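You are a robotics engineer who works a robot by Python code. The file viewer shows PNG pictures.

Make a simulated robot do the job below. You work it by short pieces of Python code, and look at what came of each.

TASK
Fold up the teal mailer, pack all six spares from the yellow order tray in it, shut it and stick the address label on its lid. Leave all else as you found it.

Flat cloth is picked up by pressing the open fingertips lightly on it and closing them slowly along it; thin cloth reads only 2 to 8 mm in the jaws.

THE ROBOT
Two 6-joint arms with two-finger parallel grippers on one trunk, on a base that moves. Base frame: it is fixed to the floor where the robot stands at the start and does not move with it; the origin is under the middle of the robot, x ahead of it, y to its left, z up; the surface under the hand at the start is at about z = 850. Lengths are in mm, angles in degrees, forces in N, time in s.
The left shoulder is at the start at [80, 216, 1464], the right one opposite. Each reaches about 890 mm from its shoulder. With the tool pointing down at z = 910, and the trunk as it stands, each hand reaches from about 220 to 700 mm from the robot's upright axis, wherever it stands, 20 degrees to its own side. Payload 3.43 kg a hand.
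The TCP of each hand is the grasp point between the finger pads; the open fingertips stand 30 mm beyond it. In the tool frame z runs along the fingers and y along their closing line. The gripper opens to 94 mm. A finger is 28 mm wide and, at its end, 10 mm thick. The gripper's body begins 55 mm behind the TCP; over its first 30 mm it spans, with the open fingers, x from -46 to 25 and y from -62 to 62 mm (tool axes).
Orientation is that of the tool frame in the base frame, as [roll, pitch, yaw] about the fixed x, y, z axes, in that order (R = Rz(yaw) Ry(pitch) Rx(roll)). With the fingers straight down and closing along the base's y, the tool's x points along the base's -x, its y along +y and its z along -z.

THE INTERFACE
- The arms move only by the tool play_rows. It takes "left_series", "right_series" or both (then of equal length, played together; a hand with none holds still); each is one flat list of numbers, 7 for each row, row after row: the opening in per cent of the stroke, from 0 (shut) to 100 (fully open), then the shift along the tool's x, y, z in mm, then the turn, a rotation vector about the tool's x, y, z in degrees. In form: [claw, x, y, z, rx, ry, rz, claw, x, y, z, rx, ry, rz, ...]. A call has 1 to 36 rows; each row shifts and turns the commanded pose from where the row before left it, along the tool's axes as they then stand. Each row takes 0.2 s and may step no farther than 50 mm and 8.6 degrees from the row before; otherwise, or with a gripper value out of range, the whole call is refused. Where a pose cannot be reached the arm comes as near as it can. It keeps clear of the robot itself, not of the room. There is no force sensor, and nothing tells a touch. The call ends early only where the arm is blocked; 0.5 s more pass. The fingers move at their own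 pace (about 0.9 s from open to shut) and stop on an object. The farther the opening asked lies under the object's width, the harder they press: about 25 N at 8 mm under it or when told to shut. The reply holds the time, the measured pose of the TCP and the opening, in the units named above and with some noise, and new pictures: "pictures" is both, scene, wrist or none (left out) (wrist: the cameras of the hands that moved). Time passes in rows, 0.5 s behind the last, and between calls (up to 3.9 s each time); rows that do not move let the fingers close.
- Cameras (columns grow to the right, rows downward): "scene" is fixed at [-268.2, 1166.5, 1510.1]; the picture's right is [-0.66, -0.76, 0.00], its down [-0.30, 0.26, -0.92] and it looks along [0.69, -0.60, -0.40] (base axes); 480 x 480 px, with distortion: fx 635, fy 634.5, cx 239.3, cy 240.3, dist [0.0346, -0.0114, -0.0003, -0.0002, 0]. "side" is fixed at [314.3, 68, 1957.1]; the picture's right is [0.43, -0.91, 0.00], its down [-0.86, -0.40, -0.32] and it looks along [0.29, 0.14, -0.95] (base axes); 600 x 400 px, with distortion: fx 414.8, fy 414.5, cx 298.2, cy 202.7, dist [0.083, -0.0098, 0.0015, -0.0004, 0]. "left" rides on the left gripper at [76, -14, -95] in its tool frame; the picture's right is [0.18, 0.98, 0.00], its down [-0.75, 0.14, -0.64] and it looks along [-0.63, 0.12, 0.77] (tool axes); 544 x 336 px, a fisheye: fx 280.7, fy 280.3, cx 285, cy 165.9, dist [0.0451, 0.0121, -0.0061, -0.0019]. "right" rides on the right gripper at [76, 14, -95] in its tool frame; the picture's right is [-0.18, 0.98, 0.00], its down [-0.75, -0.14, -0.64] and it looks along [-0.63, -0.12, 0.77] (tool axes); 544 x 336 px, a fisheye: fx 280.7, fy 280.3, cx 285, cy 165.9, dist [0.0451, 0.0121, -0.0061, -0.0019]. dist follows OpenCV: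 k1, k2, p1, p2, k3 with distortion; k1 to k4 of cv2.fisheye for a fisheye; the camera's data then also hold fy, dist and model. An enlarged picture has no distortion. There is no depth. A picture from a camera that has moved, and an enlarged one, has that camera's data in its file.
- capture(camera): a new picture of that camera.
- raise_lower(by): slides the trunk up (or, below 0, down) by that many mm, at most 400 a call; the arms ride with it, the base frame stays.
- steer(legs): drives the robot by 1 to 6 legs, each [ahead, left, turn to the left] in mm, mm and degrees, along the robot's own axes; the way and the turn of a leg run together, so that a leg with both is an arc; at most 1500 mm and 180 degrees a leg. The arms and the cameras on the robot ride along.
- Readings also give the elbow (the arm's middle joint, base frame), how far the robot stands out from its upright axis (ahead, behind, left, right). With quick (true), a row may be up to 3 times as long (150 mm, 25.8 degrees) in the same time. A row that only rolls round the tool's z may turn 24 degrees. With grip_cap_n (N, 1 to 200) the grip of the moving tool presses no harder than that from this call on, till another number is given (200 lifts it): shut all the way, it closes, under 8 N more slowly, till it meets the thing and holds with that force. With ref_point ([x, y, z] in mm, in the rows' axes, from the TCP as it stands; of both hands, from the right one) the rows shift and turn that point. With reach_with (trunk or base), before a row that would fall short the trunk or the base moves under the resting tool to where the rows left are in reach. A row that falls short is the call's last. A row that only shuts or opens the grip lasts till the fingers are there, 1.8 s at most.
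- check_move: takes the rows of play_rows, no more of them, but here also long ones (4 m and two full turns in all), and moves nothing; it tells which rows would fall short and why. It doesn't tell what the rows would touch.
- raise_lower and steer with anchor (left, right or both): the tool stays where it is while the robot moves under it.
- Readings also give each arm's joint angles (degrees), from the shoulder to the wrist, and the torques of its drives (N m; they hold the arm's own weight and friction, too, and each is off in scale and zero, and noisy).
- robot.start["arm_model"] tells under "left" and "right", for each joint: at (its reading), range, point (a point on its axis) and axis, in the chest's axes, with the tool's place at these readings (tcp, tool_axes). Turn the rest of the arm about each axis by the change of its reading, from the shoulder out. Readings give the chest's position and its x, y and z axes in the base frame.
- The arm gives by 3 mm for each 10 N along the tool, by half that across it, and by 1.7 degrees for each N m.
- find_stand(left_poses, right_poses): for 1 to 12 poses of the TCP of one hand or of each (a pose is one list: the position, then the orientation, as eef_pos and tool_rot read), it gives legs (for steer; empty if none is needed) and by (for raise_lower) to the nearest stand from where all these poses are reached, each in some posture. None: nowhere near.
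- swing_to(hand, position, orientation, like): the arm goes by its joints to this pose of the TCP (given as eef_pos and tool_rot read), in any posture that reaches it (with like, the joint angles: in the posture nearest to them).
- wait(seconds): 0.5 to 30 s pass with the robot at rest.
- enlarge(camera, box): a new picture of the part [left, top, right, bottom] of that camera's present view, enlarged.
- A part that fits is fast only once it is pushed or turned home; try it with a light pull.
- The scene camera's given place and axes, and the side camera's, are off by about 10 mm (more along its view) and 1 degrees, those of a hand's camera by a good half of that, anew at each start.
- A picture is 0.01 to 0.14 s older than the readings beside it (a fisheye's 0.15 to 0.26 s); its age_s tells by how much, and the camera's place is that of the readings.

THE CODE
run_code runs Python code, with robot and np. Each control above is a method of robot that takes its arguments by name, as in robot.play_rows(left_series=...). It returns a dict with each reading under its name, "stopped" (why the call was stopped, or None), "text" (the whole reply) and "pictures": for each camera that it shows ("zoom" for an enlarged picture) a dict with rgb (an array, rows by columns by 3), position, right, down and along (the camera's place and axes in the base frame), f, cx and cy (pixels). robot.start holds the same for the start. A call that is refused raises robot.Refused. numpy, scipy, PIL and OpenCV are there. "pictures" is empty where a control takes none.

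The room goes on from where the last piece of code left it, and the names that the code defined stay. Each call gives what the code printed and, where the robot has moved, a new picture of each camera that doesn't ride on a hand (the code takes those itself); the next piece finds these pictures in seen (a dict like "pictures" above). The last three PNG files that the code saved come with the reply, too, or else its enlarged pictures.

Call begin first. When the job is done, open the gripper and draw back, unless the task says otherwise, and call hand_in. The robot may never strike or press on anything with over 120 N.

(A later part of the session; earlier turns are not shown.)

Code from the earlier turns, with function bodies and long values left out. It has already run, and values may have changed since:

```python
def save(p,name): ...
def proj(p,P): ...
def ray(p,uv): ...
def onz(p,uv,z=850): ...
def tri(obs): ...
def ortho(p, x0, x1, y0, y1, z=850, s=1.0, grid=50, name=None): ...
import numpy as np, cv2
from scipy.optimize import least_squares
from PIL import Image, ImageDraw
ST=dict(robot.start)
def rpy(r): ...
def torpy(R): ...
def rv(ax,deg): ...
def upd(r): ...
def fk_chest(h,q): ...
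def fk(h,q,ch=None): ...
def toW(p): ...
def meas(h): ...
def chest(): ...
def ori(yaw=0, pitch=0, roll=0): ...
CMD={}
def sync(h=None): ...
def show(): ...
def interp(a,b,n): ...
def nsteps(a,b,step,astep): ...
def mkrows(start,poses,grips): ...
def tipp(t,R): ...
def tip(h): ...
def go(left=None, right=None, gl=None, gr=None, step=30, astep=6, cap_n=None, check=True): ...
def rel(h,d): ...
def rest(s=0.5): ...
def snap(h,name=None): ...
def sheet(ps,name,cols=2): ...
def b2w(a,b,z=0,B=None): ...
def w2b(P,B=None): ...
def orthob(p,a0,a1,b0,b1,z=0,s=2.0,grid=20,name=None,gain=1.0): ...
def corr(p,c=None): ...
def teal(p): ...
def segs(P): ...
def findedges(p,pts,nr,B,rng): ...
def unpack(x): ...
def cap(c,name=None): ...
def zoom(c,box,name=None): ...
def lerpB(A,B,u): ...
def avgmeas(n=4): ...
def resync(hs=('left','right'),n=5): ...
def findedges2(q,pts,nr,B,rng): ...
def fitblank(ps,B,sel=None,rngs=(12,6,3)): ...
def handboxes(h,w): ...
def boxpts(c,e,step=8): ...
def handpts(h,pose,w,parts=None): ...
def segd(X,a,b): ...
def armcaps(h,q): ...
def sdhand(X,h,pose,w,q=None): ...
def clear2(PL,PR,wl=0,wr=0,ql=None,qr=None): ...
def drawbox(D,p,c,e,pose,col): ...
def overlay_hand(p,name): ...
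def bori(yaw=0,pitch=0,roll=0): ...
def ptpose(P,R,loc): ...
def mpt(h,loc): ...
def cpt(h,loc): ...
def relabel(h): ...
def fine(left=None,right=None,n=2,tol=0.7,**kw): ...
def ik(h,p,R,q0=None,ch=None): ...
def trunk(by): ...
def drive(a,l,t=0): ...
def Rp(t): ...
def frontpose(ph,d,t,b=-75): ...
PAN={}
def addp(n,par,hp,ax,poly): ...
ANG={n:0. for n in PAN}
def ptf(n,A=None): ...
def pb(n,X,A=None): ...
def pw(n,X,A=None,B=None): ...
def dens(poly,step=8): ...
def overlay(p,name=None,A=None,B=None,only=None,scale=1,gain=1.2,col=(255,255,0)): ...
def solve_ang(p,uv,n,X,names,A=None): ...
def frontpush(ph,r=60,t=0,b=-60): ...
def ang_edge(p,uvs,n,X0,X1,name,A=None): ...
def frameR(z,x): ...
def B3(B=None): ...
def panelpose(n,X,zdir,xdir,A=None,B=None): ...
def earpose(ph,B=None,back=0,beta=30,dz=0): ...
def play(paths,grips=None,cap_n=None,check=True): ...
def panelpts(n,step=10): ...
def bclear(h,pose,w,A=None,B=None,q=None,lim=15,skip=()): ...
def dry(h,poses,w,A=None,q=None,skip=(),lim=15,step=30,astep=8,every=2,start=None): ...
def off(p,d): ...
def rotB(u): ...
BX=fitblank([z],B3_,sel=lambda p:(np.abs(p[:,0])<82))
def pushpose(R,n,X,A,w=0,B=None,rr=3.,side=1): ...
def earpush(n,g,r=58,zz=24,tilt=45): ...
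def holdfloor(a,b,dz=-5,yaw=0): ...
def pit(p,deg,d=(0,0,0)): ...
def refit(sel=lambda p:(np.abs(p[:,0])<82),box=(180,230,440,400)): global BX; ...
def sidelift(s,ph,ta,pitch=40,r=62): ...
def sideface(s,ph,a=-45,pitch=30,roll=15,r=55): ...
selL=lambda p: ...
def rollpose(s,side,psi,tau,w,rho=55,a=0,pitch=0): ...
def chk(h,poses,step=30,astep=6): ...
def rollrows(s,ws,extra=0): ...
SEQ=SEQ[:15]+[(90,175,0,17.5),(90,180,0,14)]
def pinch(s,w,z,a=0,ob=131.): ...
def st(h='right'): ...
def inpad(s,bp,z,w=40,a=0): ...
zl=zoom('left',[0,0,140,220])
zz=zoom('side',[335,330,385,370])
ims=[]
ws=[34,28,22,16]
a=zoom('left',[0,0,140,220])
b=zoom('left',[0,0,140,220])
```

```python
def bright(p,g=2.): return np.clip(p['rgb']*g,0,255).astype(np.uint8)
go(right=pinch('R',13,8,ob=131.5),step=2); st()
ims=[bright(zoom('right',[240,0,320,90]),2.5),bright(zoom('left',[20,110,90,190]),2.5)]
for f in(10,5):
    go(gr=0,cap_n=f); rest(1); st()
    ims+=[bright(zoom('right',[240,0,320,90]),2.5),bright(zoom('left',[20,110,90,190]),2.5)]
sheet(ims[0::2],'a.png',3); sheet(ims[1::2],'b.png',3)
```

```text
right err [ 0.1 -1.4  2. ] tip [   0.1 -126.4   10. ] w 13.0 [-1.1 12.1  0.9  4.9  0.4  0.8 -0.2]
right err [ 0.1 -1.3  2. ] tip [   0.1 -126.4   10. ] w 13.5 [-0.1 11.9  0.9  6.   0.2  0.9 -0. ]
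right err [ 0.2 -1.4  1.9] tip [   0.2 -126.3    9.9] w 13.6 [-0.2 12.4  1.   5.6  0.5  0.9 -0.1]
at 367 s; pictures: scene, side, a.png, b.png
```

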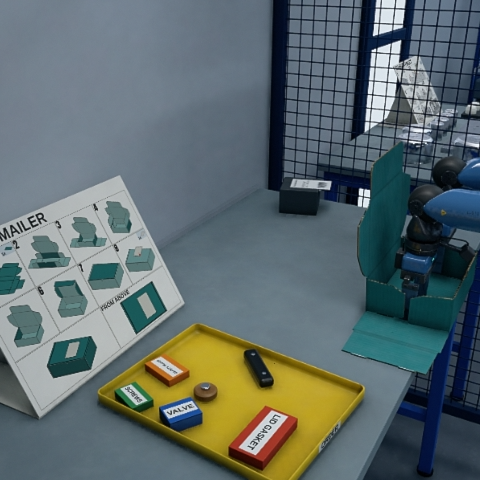

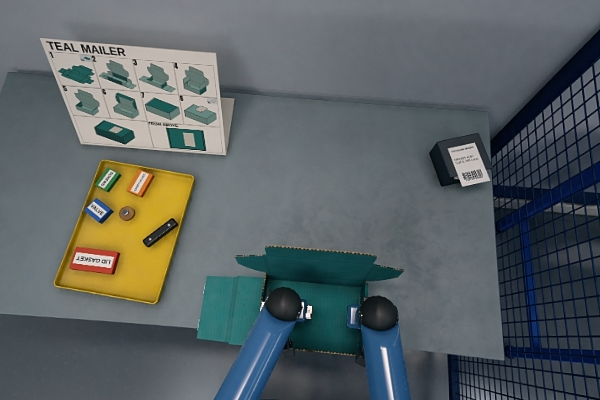

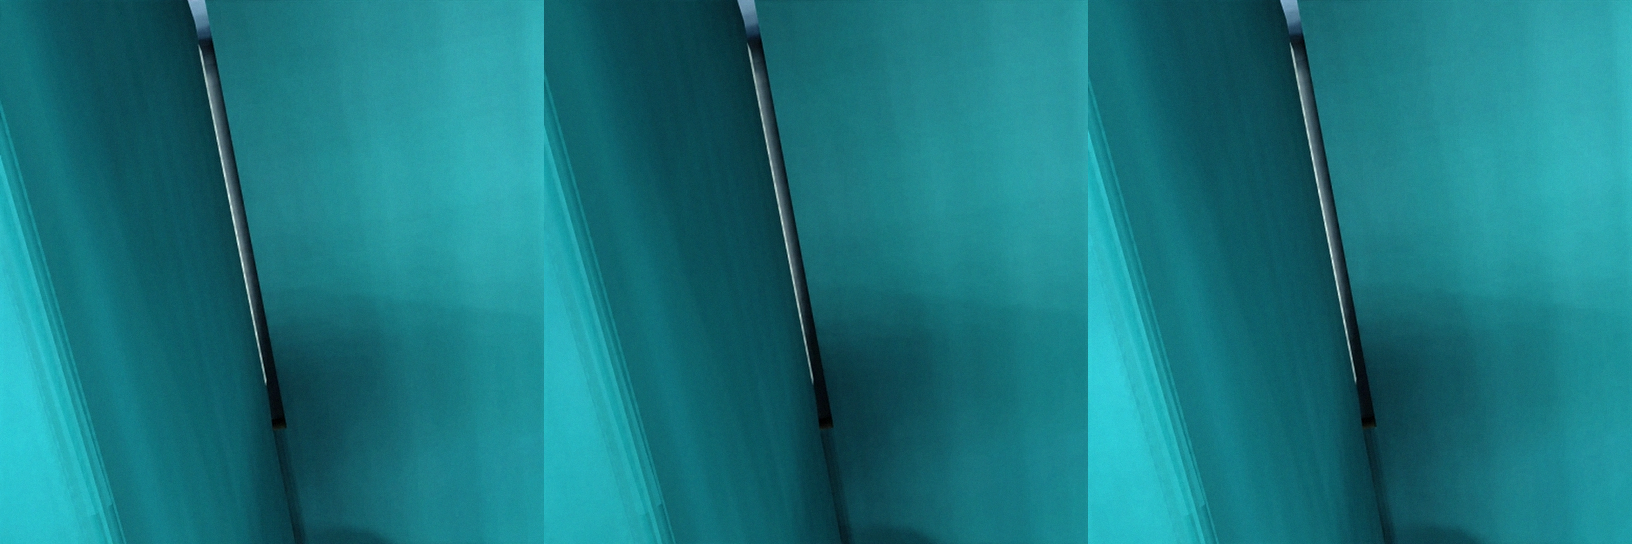

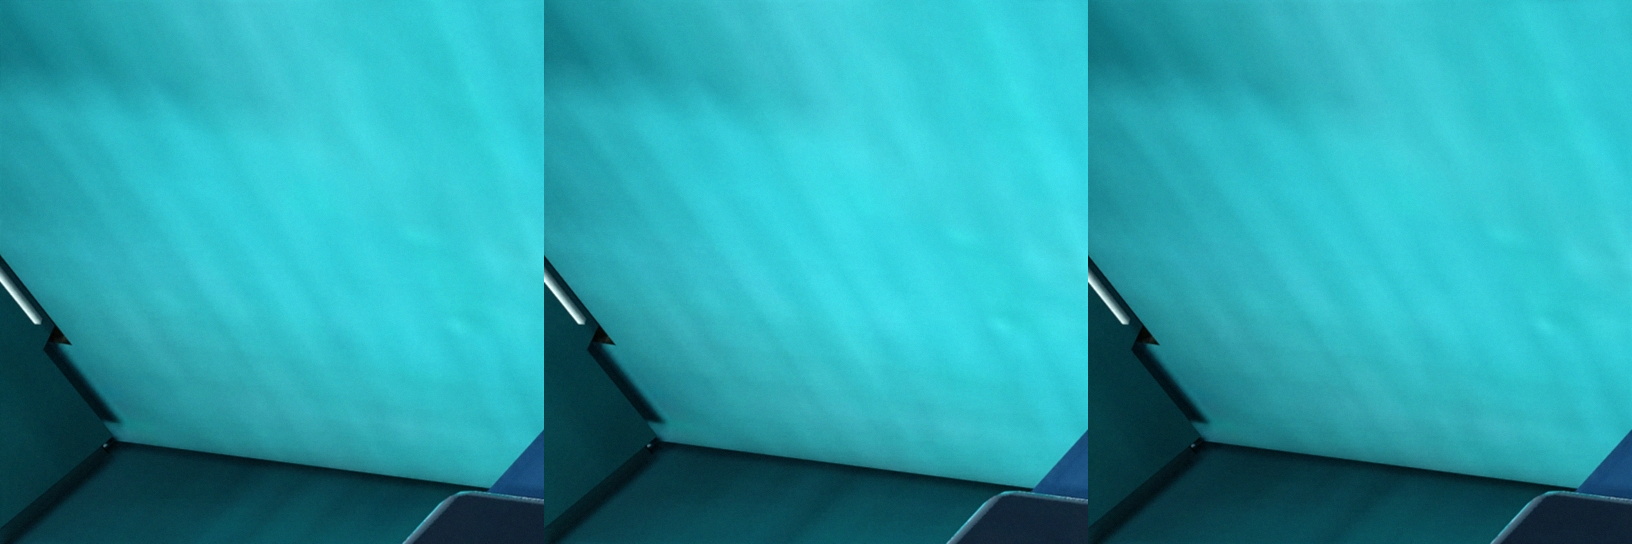

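```python
go(right=rel('right',[0,-4,0]),step=2); st()
go(right=rel('right',[0,0,-5]),step=2); st()
ims=[bright(zoom('right',[240,0,320,90]),2.5),bright(zoom('left',[0,100,70,170]),2.5)]
sheet(ims,'a.png'); cap('right','b.png')
```

```text
right err [0.5 2.3 1.9] tip [   0.5 -126.7    9.9] w 13.6 [ 3.8 12.3  0.8  5.6 -1.5  0.2 -0.1]
right err [1.  3.1 3.8] tip [   1.2 -125.9    6.8] w 14.4 [ 4.3 10.5  0.9  4.  -1.6  0.7 -0.1]
at 368 s; pictures: scene, side, a.png, b.png
```

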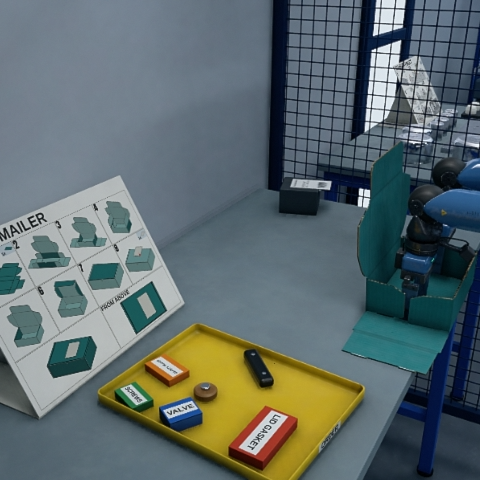

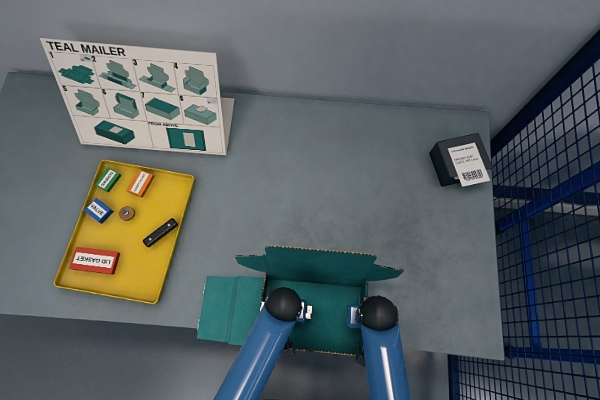

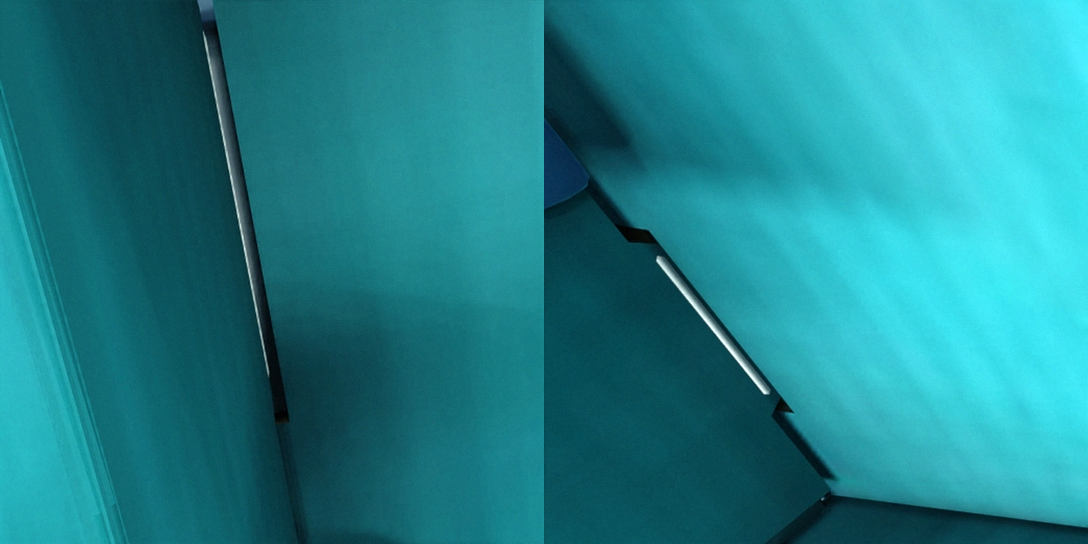

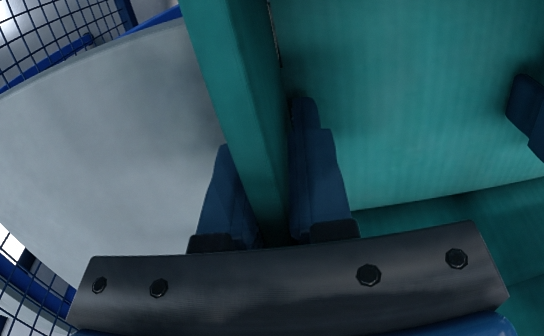

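```python
go(right=pinch('R',13,7,ob=131),step=2)
go(gr=30/.94,cap_n=200); rest(1); st()
ims=[bright(zoom('right',[240,0,320,90]),2.5),bright(zoom('left',[0,100,70,170]),2.5)]
sheet(ims,'a.png'); cap('right','b.png')
```

```text
right err [1.2 1.1 1.3] tip [   1.1 -123.6    8.3] w 29.8 [ 0.1 11.7  0.5  5.9  0.1 -0.1 -0.1]
at 372 s; pictures: scene, side, a.png, b.png
```

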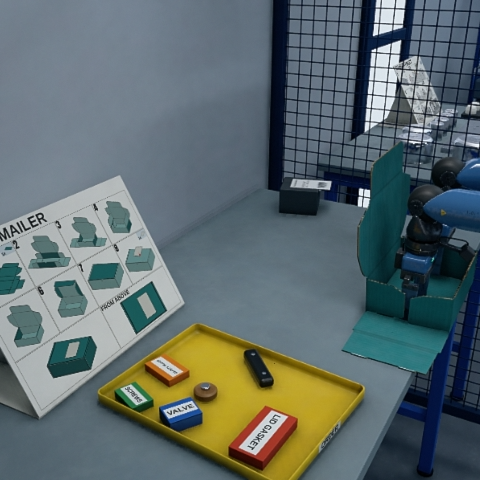

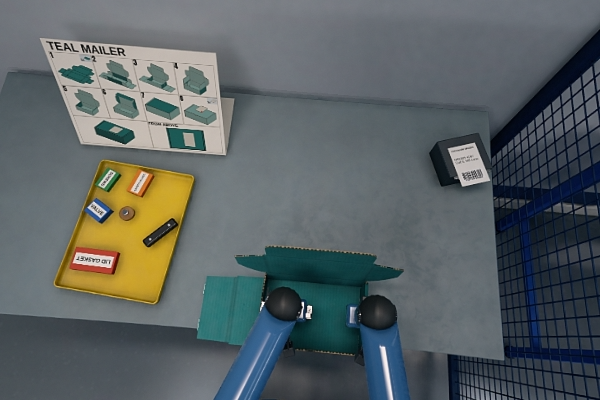

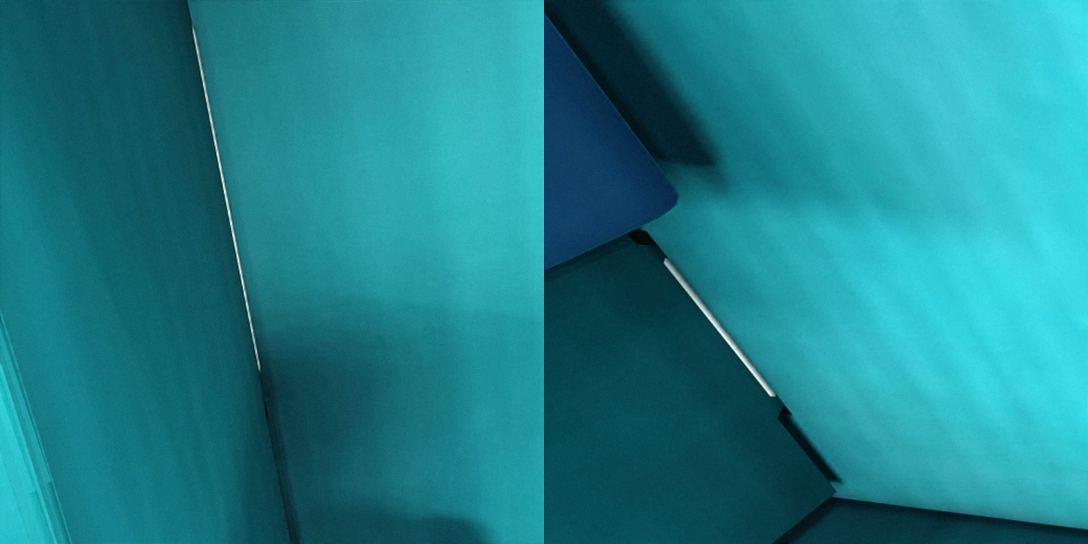

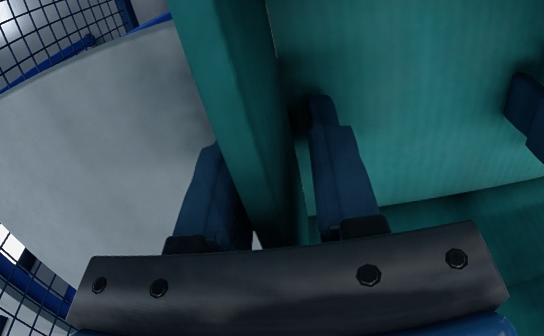

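```python
ANG.update(sideR=90,stripR=90,innerR=90,feR=90,beR=90,back=87.5)
go(right=tipp(b2w(0,-124,100),bori(0)),step=15); go(gr=0)
go(right=tipp(b2w(0,-116,86),bori(0)),step=8); st()
ims=[bright(zoom('left',[0,100,70,170]),2.5)]
for z_ in(80,77,74,71):
    go(right=tipp(b2w(0,-116,z_),bori(0)),step=3); st()
ims.append(bright(zoom('left',[0,100,70,170]),2.5))
go(right=tipp(b2w(0,-116,100),bori(0)),step=10); st()
ims.append(bright(zoom('left',[0,100,70,170]),2.5)); sheet(ims,'a.png',3)
```

```text
right err [-0.2  0.2  1.2] tip [  -0.3 -115.7   87.2] w 0.2 [ 0.  11.2  1.2  6.3  0.1 -0.2 -0. ]
right err [0.5 0.7 0.9] tip [   0.4 -115.2   80.9] w 0.2 [ 0.8 11.   1.1  6.4  0.2 -0.  -0.2]
right err [0.5 0.5 0.6] tip [   0.5 -115.4   77.6] w 0.2 [-0.  11.6  0.9  6.   0.1  0.  -0. ]
right err [1.  1.3 3.7] tip [   1.  -114.7   77.7] w 0.2 [-0.  10.7  0.9  4.8  0.2  0.3 -0.1]
right err [ 1.4 -0.1  6. ] tip [   1.4 -116.1   77. ] w 0.2 [ 0.5  8.9  0.8  3.4  0.1  0.6 -0.1]
right err [0.4 0.7 0.7] tip [   0.3 -115.2  100.7] w 0.2 [-0.5 11.8  1.1  6.1  0.1 -0.1 -0. ]
at 379 s; pictures: scene, side, a.png
```

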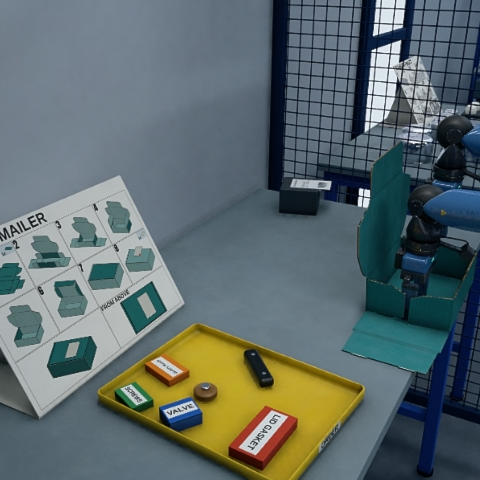

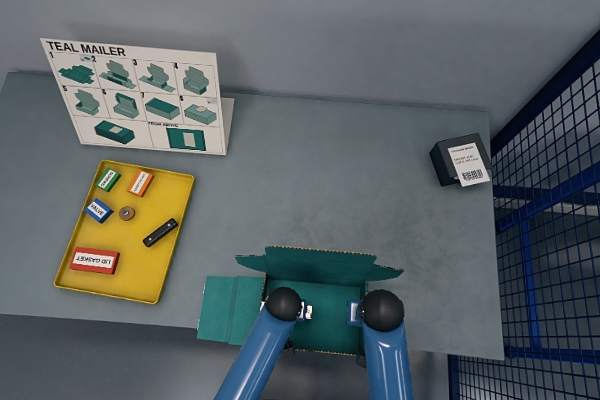

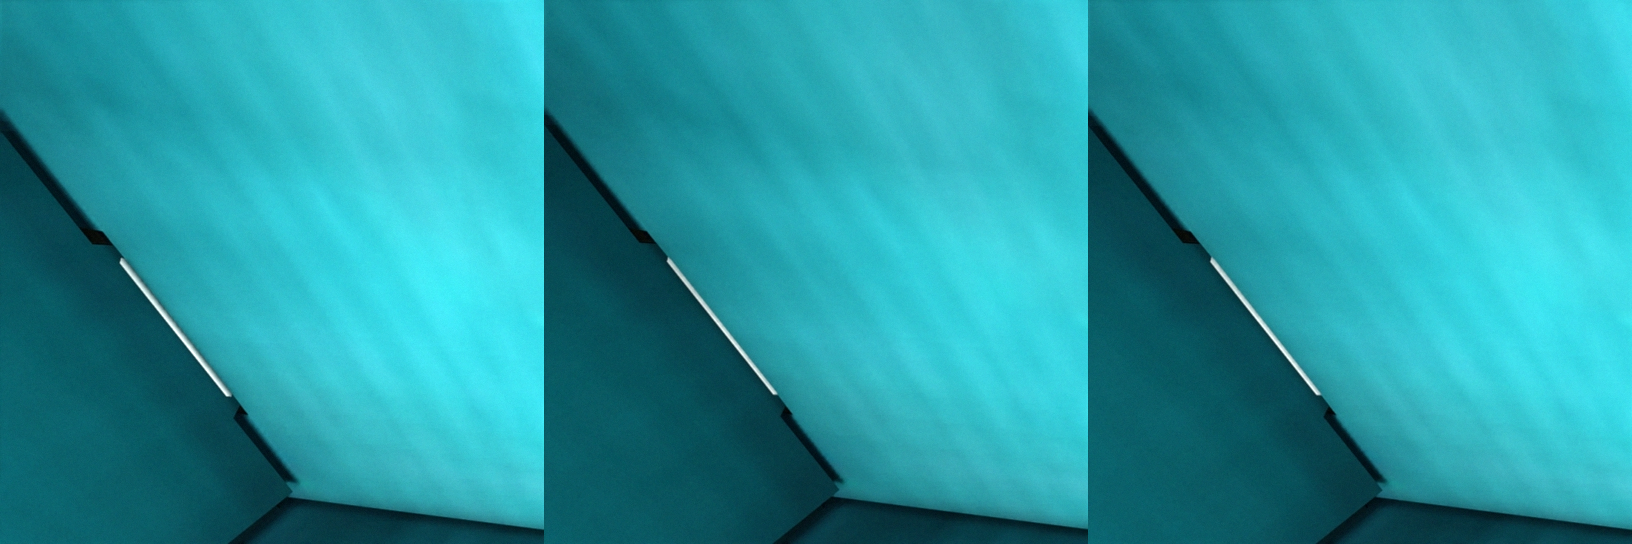

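```python
go(left=[holdfloor(0,60,10)],step=8)
pl1=[tipp(b2w(-5,62,105),bori(0,10)),tipp(b2w(-60,200,110),bori(0,28,-15))]
dry('left',pl1,94); chk('left',pl1); go(left=pl1); go(gl=0)
HR=holdfloor(0,-53,-9)
go(right=tipp(b2w(0,-53,100),bori(0)),gr=100)
z=refit(lambda p:(np.abs(p[:,0])<82)&(p[:,1]>0))
go(right=holdfloor(0,-51,10),step=15); go(right=holdfloor(0,-51,-9),step=6); st()
z=refit(lambda p:(np.abs(p[:,0])<82)&(p[:,1]>0)); overlay(z,'a.png',scale=1.5)
p0=sidelift('L',-14,22)
path=[tipp(b2w(-130,200,40),bori(0,40)),off(p0,[-40,0,0]),p0]
dry('left',path,0); chk('left',path+[sidelift('L',p,25) for p in(0,30,60,83)])
```

```text
left 0 tcp [373.5  -6.  987.5] q [-23.2  11.4   0.   92.8  -4.1 -95.1  23.4] e 0.0 {'feL': 7.5, 'beL': 7.6}
left 1 tcp [309.4 139.4 988.6] q [  6.3 -13.7   0.  115.6  18.  -76.   -9.5] e 0.0 {}
CHECK every row is in reach
fit [383.9 -68.2] 0.46 n 30 med 0.13
right err [1.2 3.1 9.5] tip [  1.2 -47.9   0.5] w 93.4 [-0.6  7.   0.9  1.   0.5  0.8 -0.1]
fit [384.  -68.2] 0.49 n 26 med 0.11
left 0 tcp [233.  130.5 916. ] q [-12.9 -29.8   0.  110.2 -13.4 -42.2  20.9] e 0.0 {}
left 1 tcp [241.2 109.7 832.3] q [-19.  -22.7   0.   89.8 -24.9 -31.5  37.4] e 0.0 {}
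left 2 tcp [281.2 109.7 832.3] q [-15.4 -17.2   0.   86.1 -20.2 -31.8  30.1] e 0.0 {'sideL': 7.9}
CHECK every row is in reach
at 389 s; pictures: scene, side, a.png
```

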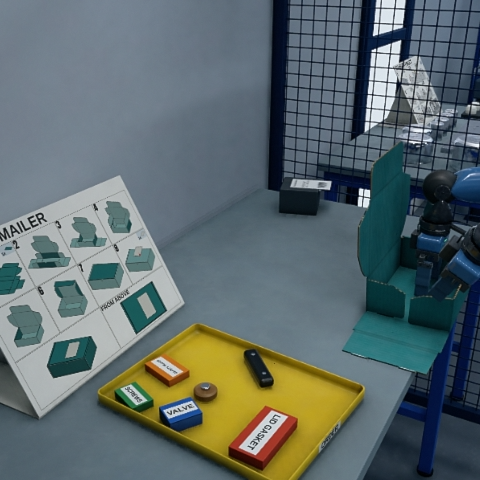

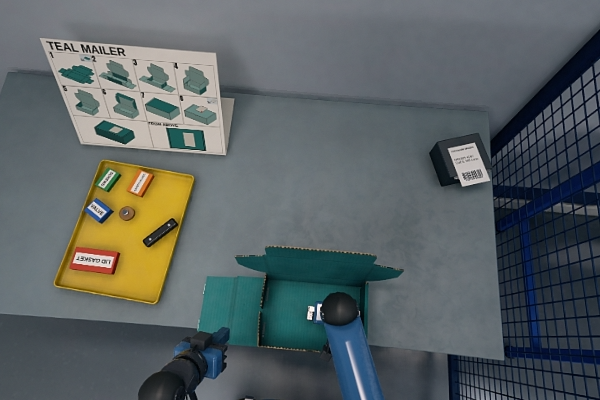

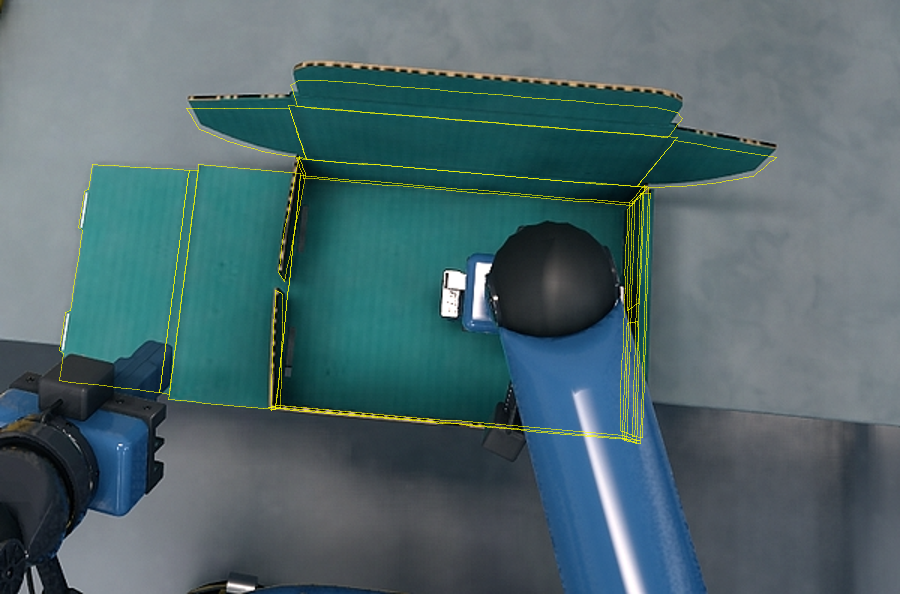

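```python
ANG['back']=85.5
go(left=path,step=20)
phs=np.arange(-10,83.1,3); play({'left':[sidelift('L',p,np.interp(p,[30,70],[22,27])) for p in phs]}); st('left')
play({'left':[sidelift('L',p,24) for p in(75,65,55,45,35)]}); rest()
ANG['sideL']=51
z=zoom('side',[180,230,440,400]); overlay(z,'a.png',scale=1.5); overlay(zoom('scene',[330,220,480,380]),'b.png',scale=1.5)
```

```text
left err [-0.2 -0.9 -2.3] tip [-72.6 146.7  33.3] w 0.0 [-0.2  8.2  0.3 13.4 -0.8  2.1  0.1]
at 401 s; pictures: scene, side, a.png, b.png
```

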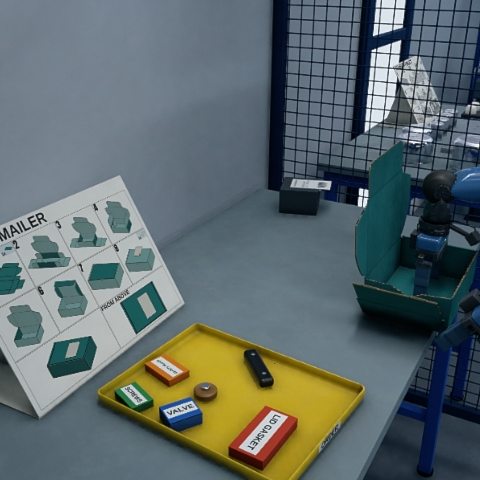

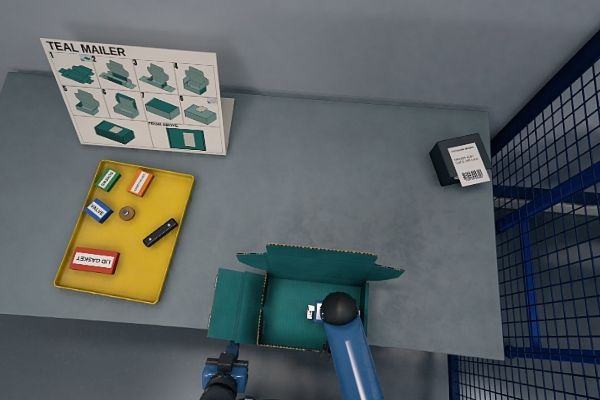

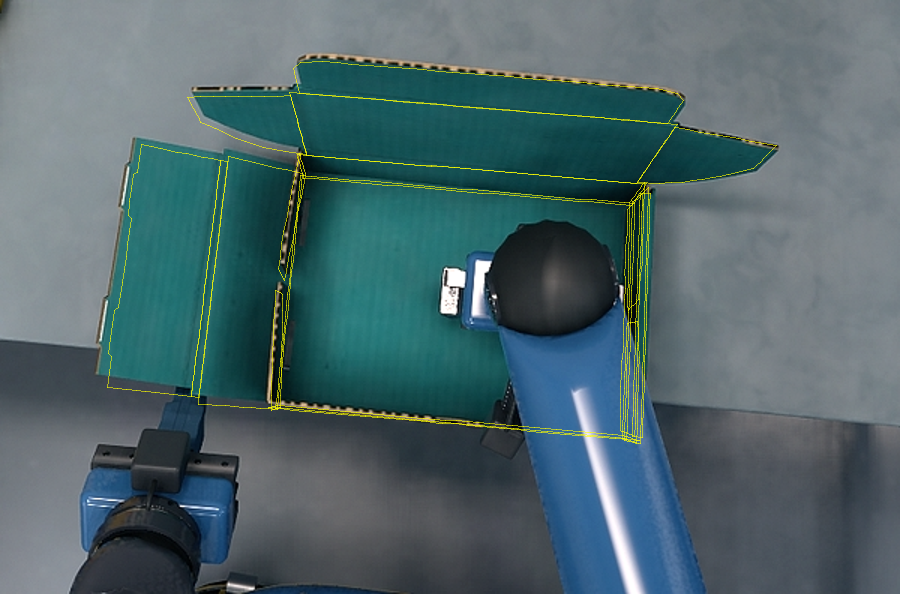

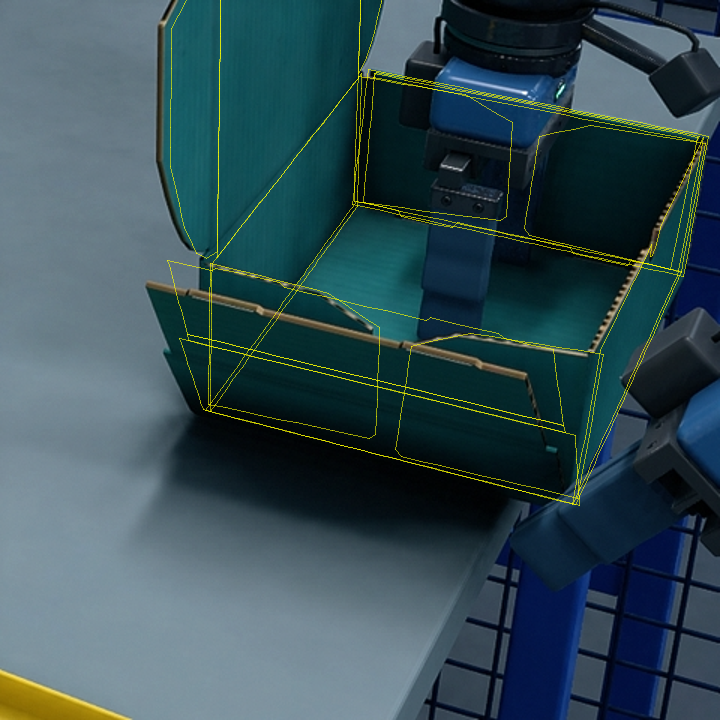

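```python
def fitgen(obs,free=(),pose=True,A=None,B=None,prior=6.):
    # obs: (pic,uv,panel,X) point, or (pic,uv,panel,X0,X1) point on a line
    A=dict(A or ANG); B=dict(B or BX); rays=[ray(o[0],o[1]) for o in obs]; x0=np.r_[B['c'],B['th'],[A[k] for k in free]]
    def f(x,pr=True):
        B['c']=x[:2]; B['th']=x[2]; A.update(zip(free,x[3:])); out=[]
        for o,(c,v) in zip(obs,rays):
            a=pw(o[2],o[3],A,B)
            if len(o)==5:
                d=pw(o[2],o[4],A,B)-a; n=np.cross(v,d); out.append((a-c)@n/np.linalg.norm(n))
            else: out+=list(np.cross(a-c,v))
        if pr: out+=list((x[3:]-x0[3:])/prior*.5)+list((x[:3]-x0[:3])*(0.02 if pose else 100))
        return np.array(out)
    s=least_squares(f,x0); r=f(s.x,False); print('pose',B['c'],round(B['th'],2),{k:round(A[k],1) for k in free},'res',r)
    return B,A
k=1/1.5
obs=[(z,(330*k,408*k),'front',[-161.3,-100,-1.5],[-161.3,100,-1.5]),(z,(480*k,419*k),'front',[-161.3,-100,-1.5],[-161.3,100,-1.5]),
     (z,(270*k,402*k),'front',[-159,125.5,-1.5]),(z,(302*k,152*k),'back',[159,125,-1.5]),
     (z,(330*k,56*k),'tuck',[396.7,-100,-1.5],[396.7,100,-1.5]),(z,(640*k,85*k),'tuck',[396.7,-100,-1.5],[396.7,100,-1.5]),
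     (z,(134*k,138*k),'innerL',[79,287.2,0]),(z,(98*k,374*k),'innerL',[-79,287.2,0])]
BX,A=fitgen(obs,['front','back','sideL','lid']); ANG.update(A)
SEQ[0]=(33,0,30,71); SEQ[1]=(49,0,30,71)
p0=rollpose('L',*SEQ[0])[0]
path=[off(CMD['left'],[-35,20,5]),tipp(b2w(-112,265,50),bori(0,26,-15)),tipp(b2w(-80,300,58),bori(0,14,-24)),off(p0,[0,12,8]),p0]
dry('left',path,71); chk('left',path+[rollpose('L',*s)[0] for s in SEQ[1:]])
for p in path[1:]:
    X=handpts('left',p,71); print('max y low',X[X[:,2]<900][:,1].max(),'min z',X[:,2].min())
print(clear2(rollpose('L',*SEQ[9])[0],CMD['right'],71,94)[0])
```

```text
pose [388.4 -70.2] -0.0 {'front': np.float64(89.5), 'back': np.float64(89.0), 'sideL': np.float64(46.0), 'lid': np.float64(-3.7)} res [ 0.8 -1.5  0.9  0.8  0.1 -0.7  0.1 -0.1 -0.3  0.3 -0.1  0.9  0.2 -0.1 -1.  -0.2]
left 0 tcp [248.  140.3 887.1] q [ -8.5 -26.5   0.  102.9 -10.2 -37.2  15.6] e 0.0 {'sideL': 8.3}
left 1 tcp [263.7 202.6 929. ] q [ 21.8 -17.2   0.  108.1  24.3 -73.4 -28.1] e 0.0 {}
left 2 tcp [301.8 242.  937.6] q [ 27.8  -1.4   0.   95.6  27.6 -93.2 -28.4] e 0.0 {}
left 3 tcp [388.4 239.1 933.2] q [ 22.2  20.3   0.   65.8  27.9 -97.2 -20.8] e 0.0 {}
left 4 tcp [388.4 227.1 925.2] q [ 20.9  19.8   0.   65.1  28.1 -95.6 -20.2] e 0.0 {}
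CHECK every row is in reach
max y low 241.3702263141314 min z 886.2783656802353
max y low 275.46603680362915 min z 889.6562988560233
max y low 268.5051512821665 min z 884.4449946807738
max y low 270.83528011678504 min z 876.4449946807738
44.8
at 401 s; pictures: scene, side
```

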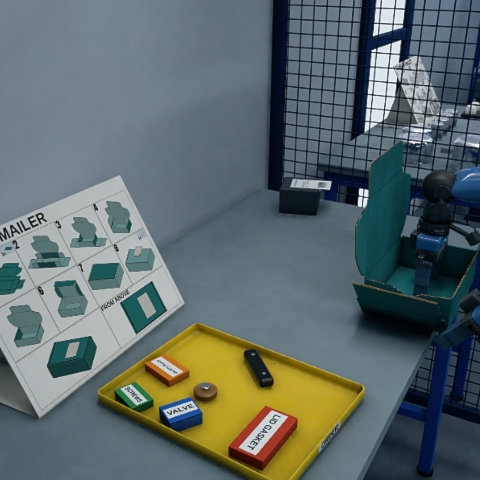

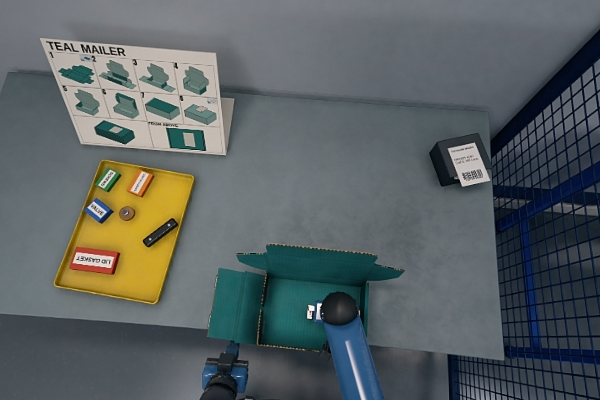

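```python
pr=cap('right'); overlay(pr,'a.png',scale=1.6,gain=2)
zz=zoom('right',[400,0,544,220]); I=overlay(zz,gain=2.5,only=['base']); D=ImageDraw.Draw(I)
for t in(1,-1):
    X=b2w(np.array([27,62,62,27,27])*t,np.array([119.3,119.3,124.2,124.2,119.3]),0); D.line([tuple(u) for u in proj(zz,X)],fill=(255,0,0))
I.save('b.png')
```

```text
at 401 s; pictures: a.png, b.png
```

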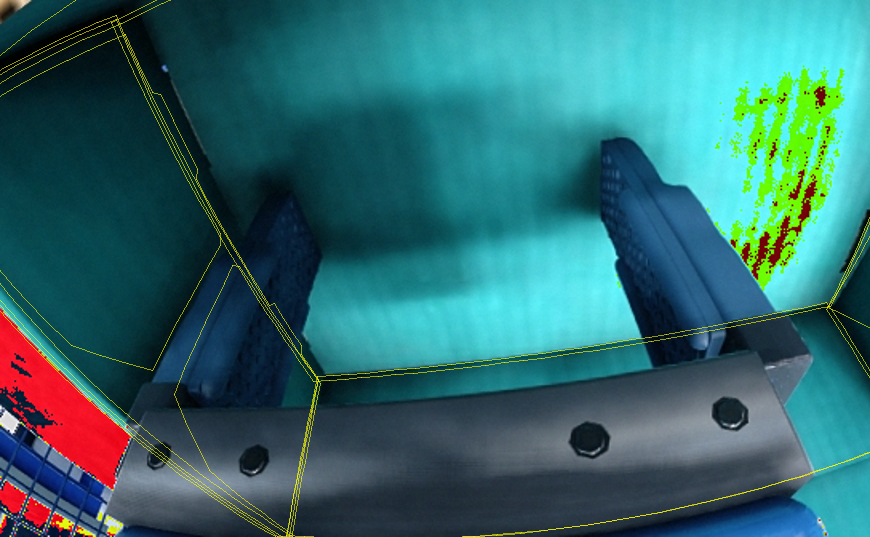

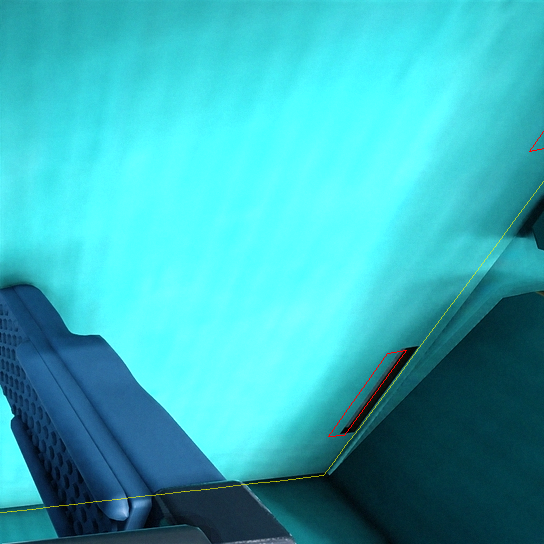

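```python
def overlay(p,name=None,A=None,B=None,only=None,scale=1,gain=1.2,col=(255,255,0)):
    I=Image.fromarray(np.clip(p['rgb'].astype(float)*gain,0,255).astype(np.uint8))
    if scale!=1: I=I.resize((int(I.size[0]*scale),int(I.size[1]*scale)),Image.BICUBIC)
    D=ImageDraw.Draw(I,'RGBA')
    for n in PAN:
        if only is not None and n not in only: continue
        X=pw(n,dens(PAN[n]['poly']),A,B); ok=(X-p['position'])@p['along']>5; uv=(proj(p,X)+.5)*scale-.5
        for i in range(len(uv)-1):
            if ok[i] and ok[i+1] and np.abs(uv[i:i+2]).max()<5000: D.line([tuple(uv[i]),tuple(uv[i+1])],fill=col+(150,))
    if name: I.save(name)
    return I
obs2=[(zz,(404,348),'base',[27,119.3,0]),(zz,(340,434),'base',[62,119.3,0]),(zz,(419,346),'base',[27,124.2,0]),
      (pr,(165/1.6,66/1.6),'base',[-62,-119.3,0]),(pr,(210/1.6,165/1.6),'base',[-27,-119.3,0])]+obs[:2]+obs[6:]
B_,A=fitgen(obs2,['front','sideL'])
zq=zoom('side',[245,265,285,350]); I=overlay(zq,B=B_,gain=2.5,only=['base']); D=ImageDraw.Draw(I)
for t in(1,-1):
    X=b2w(np.array([27,62,62,27,27])*t,np.array([119.3,119.3,124.2,124.2,119.3]),0,B_); D.line([tuple(u) for u in proj(zq,X)],fill=(255,0,0))
I.resize((I.size[0]*2,I.size[1]*2)).save('a.png')
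```

```text
pose [385.9 -67.2] -0.48 {'front': np.float64(91.4), 'sideL': np.float64(47.8)} res [ 0.5 -0.2  0.2  0.3 -0.3  0.   0.1 -0.2 -0.2  0.1  0.  -0.  -0.2  0.7 -0.6  1.6 -1.6  0.5  0.9  0.3 -0.8 -1.5 -0.3]
at 401 s; pictures: a.png
```

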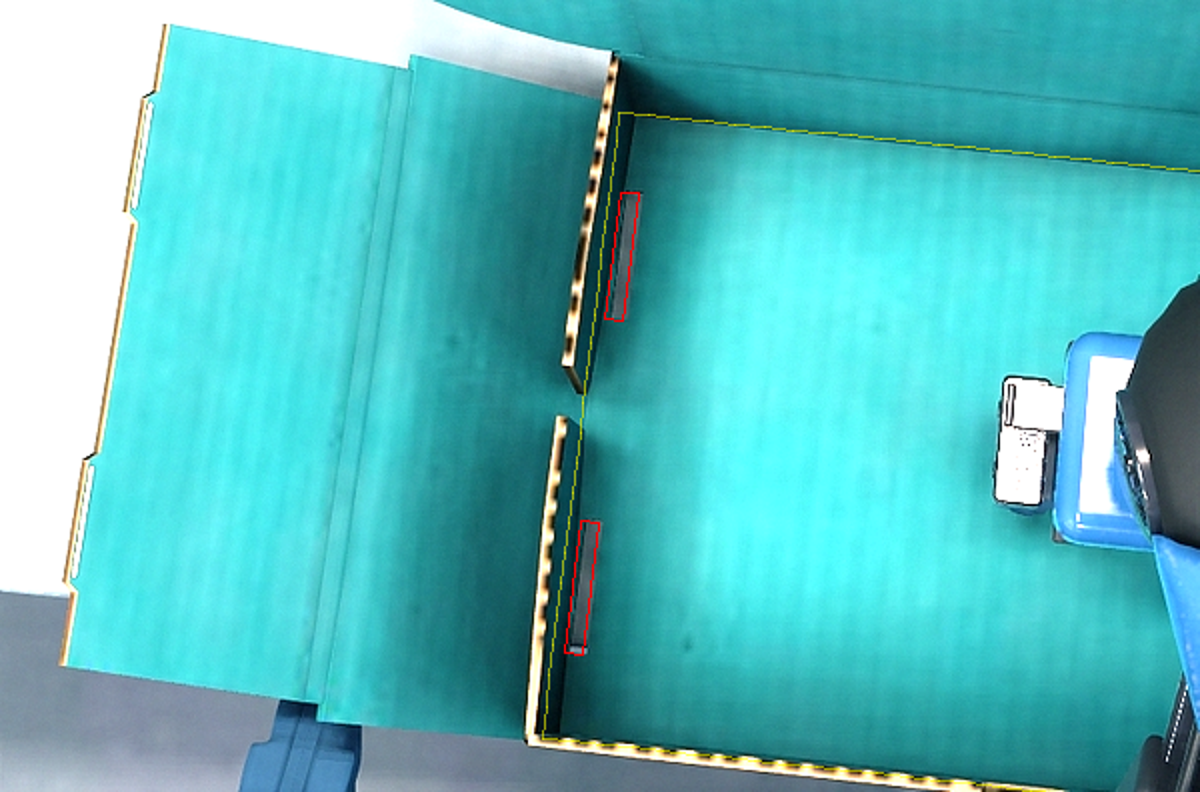

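```python
BX=B_; ANG.update(A)
p0=rollpose('L',*SEQ[0])[0]
path=[off(CMD['left'],[-35,20,5]),tipp(b2w(-112,265,50),bori(0,26,-15)),tipp(b2w(-80,300,58),bori(0,14,-24)),off(p0,[0,12,8]),p0]
go(left=path[0]); go(left=path[1:],gl=71/0.94,step=25)
go(left=[rollpose('L',*s)[0] for s in SEQ[1:9]],step=7,astep=3); st('left')
A=rollpose('L',*SEQ[8])[1]; ANG.update(A); ANG.update(feL=90,beL=90)
overlay(cap('left'),'a.png',scale=1.6); overlay(zoom('scene',[340,220,480,380]),'b.png',scale=1.4)
```

```text
left err [ 1.9 -0.5  1.7] tip [  2.  104.2  90.7] w 70.4 [-0.6 14.7  0.   9.3  0.8  0.1  0.1]
at 412 s; pictures: scene, side, a.png, b.png
```

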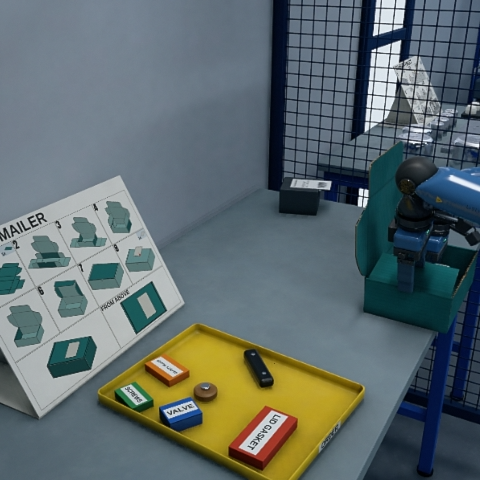

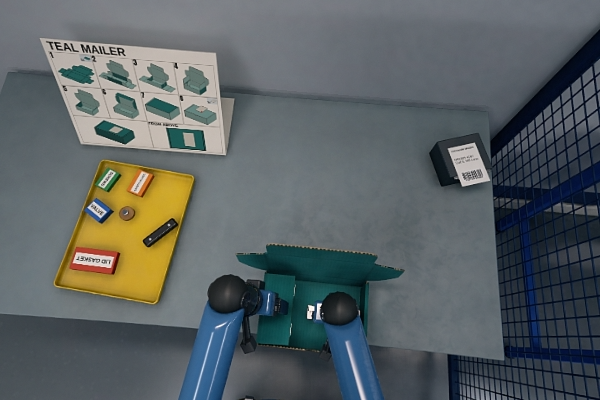

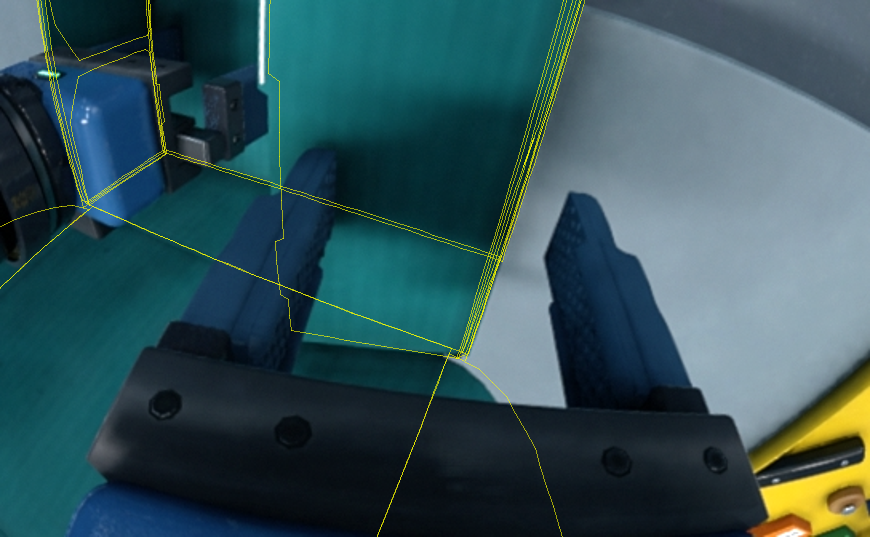

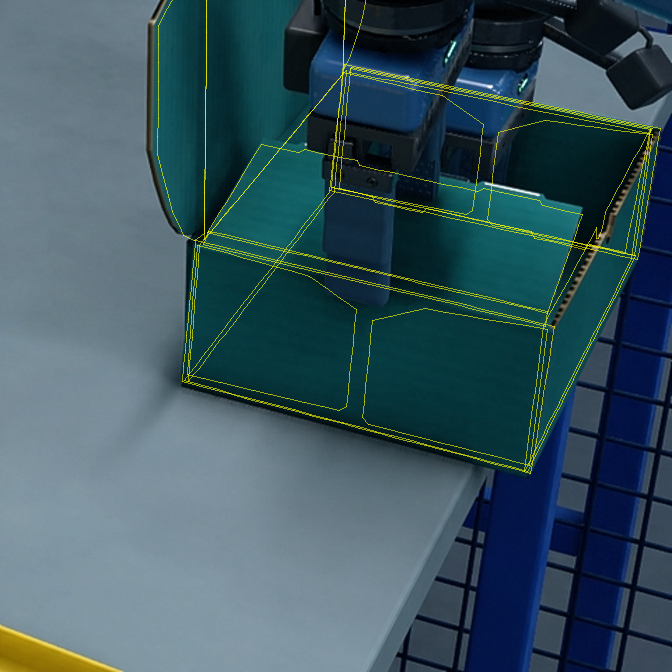

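```python
go(left=rollpose('L',*SEQ[9])[0],step=6)
ps_,G=rollrows('L',np.arange(67.8,32,-3.2)); ps_=[off(p,[0,0,4*i/len(ps_)]) for i,p in enumerate(ps_)]
play({'left':ps_},{'left':G}); st('left'); print(G[-1]*.94)
zt=w2b(tip('left'))[2]
go(left=pinch('L',36,zt,ob=135),gl=36/.94); st('left')
go(left=pinch('L',36,5,ob=136),step=6); st('left')
ANG.update(rollpose('L',90,158,0,20)[1])
overlay(cap('left'),'a.png',scale=1.6); Image.fromarray(bright(zoom('right',[420,0,544,220]))).save('b.png')
```

```text
left err [ 3.9 -2.   0.4] tip [  3.9 113.   31.6] w 32.6 [-0.3 14.3  0.8  7.2 -0.   0.4  0. ]
32.599999999999966
left err [ 3.6 -1.6  0.6] tip [  3.7 115.2  31.8] w 36.2 [ 1.  14.7  0.6  8.2 -0.6 -0.   0.1]
left err [ 1.2 -3.1  1.9] tip [  1.2 114.6   6.9] w 36.4 [ 2.5 13.4  0.5  6.4 -1.5  0.2  0.1]
at 417 s; pictures: scene, side, a.png, b.png
```

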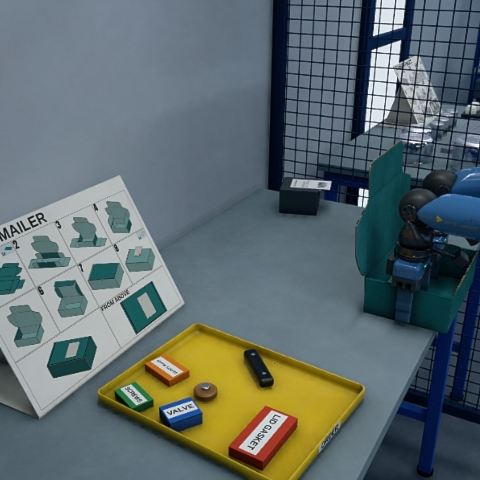

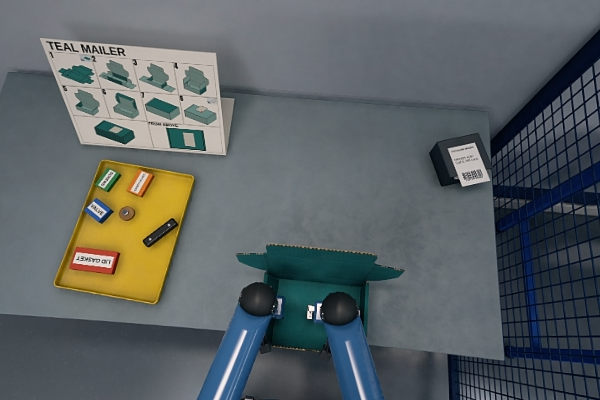

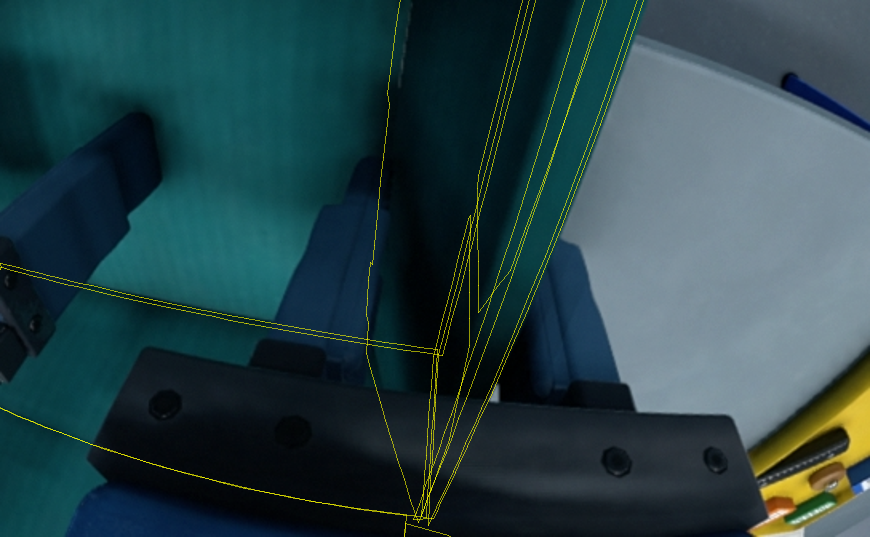

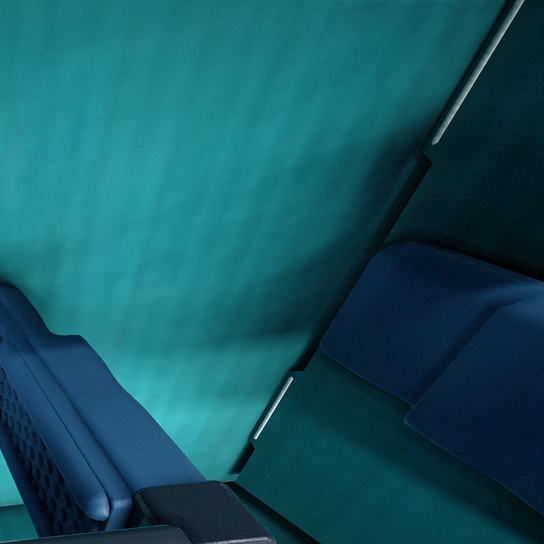

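```python
go(right=holdfloor(0,-51,-11))
ims=[]
for bp,z_ in((110,6),(117,8),(122,10),(126,11.5),(129,12)):
    go(left=inpad('L',bp,z_,36),step=2.5); st('left'); print('pad',mpt('left',[0,-ST['left_grip_width']/2,30]),'right',mpt('right',[0,0,30]))
    ims.append(bright(zoom('right',[420,0,544,220])))
sheet(ims[1:],'a.png'); overlay(cap('left'),'b.png',scale=1.6,only=['base'])
```

```text
left err [ 2.  -6.6  0.3] tip [  2.1 120.9   6.3] w 38.5 [ 6.1 12.3  0.4  6.5 -4.  -0.5  0. ]
pad [  2.2 101.7   6.6] right [  1.6 -46.8   0.1]
left err [ 2.7 -6.8 -1. ] tip [  2.8 127.6   7. ] w 38.5 [ 5.9 13.2  0.3  8.9 -4.1 -1.1  0.1]
pad [  2.9 108.4   7.4] right [  3.  -46.4  -0.1]
left err [ 2.1 -5.3 -1.5] tip [  2.1 134.2   8.5] w 38.4 [ 5.7 15.8  0.4  9.3 -3.8 -1.   0. ]
pad [  2.3 115.    8.8] right [  2.9 -46.1  -0.1]
left err [ 1.8 -5.5 -3.4] tip [  1.8 138.    8.1] w 38.5 [ 5.3 15.1  0.4  9.9 -4.1 -0.9  0. ]
pad [  1.9 118.8   8.4] right [  2.9 -46.1  -0.1]
left err [ 1.5 -7.2 -1.4] tip [  1.5 139.3  10.6] w 38.6 [ 5.8 14.7  0.4  9.9 -4.3 -1.2  0. ]
pad [  1.6 120.   10.9] right [  2.9 -45.9   0. ]
at 422 s; pictures: scene, side, a.png, b.png
```

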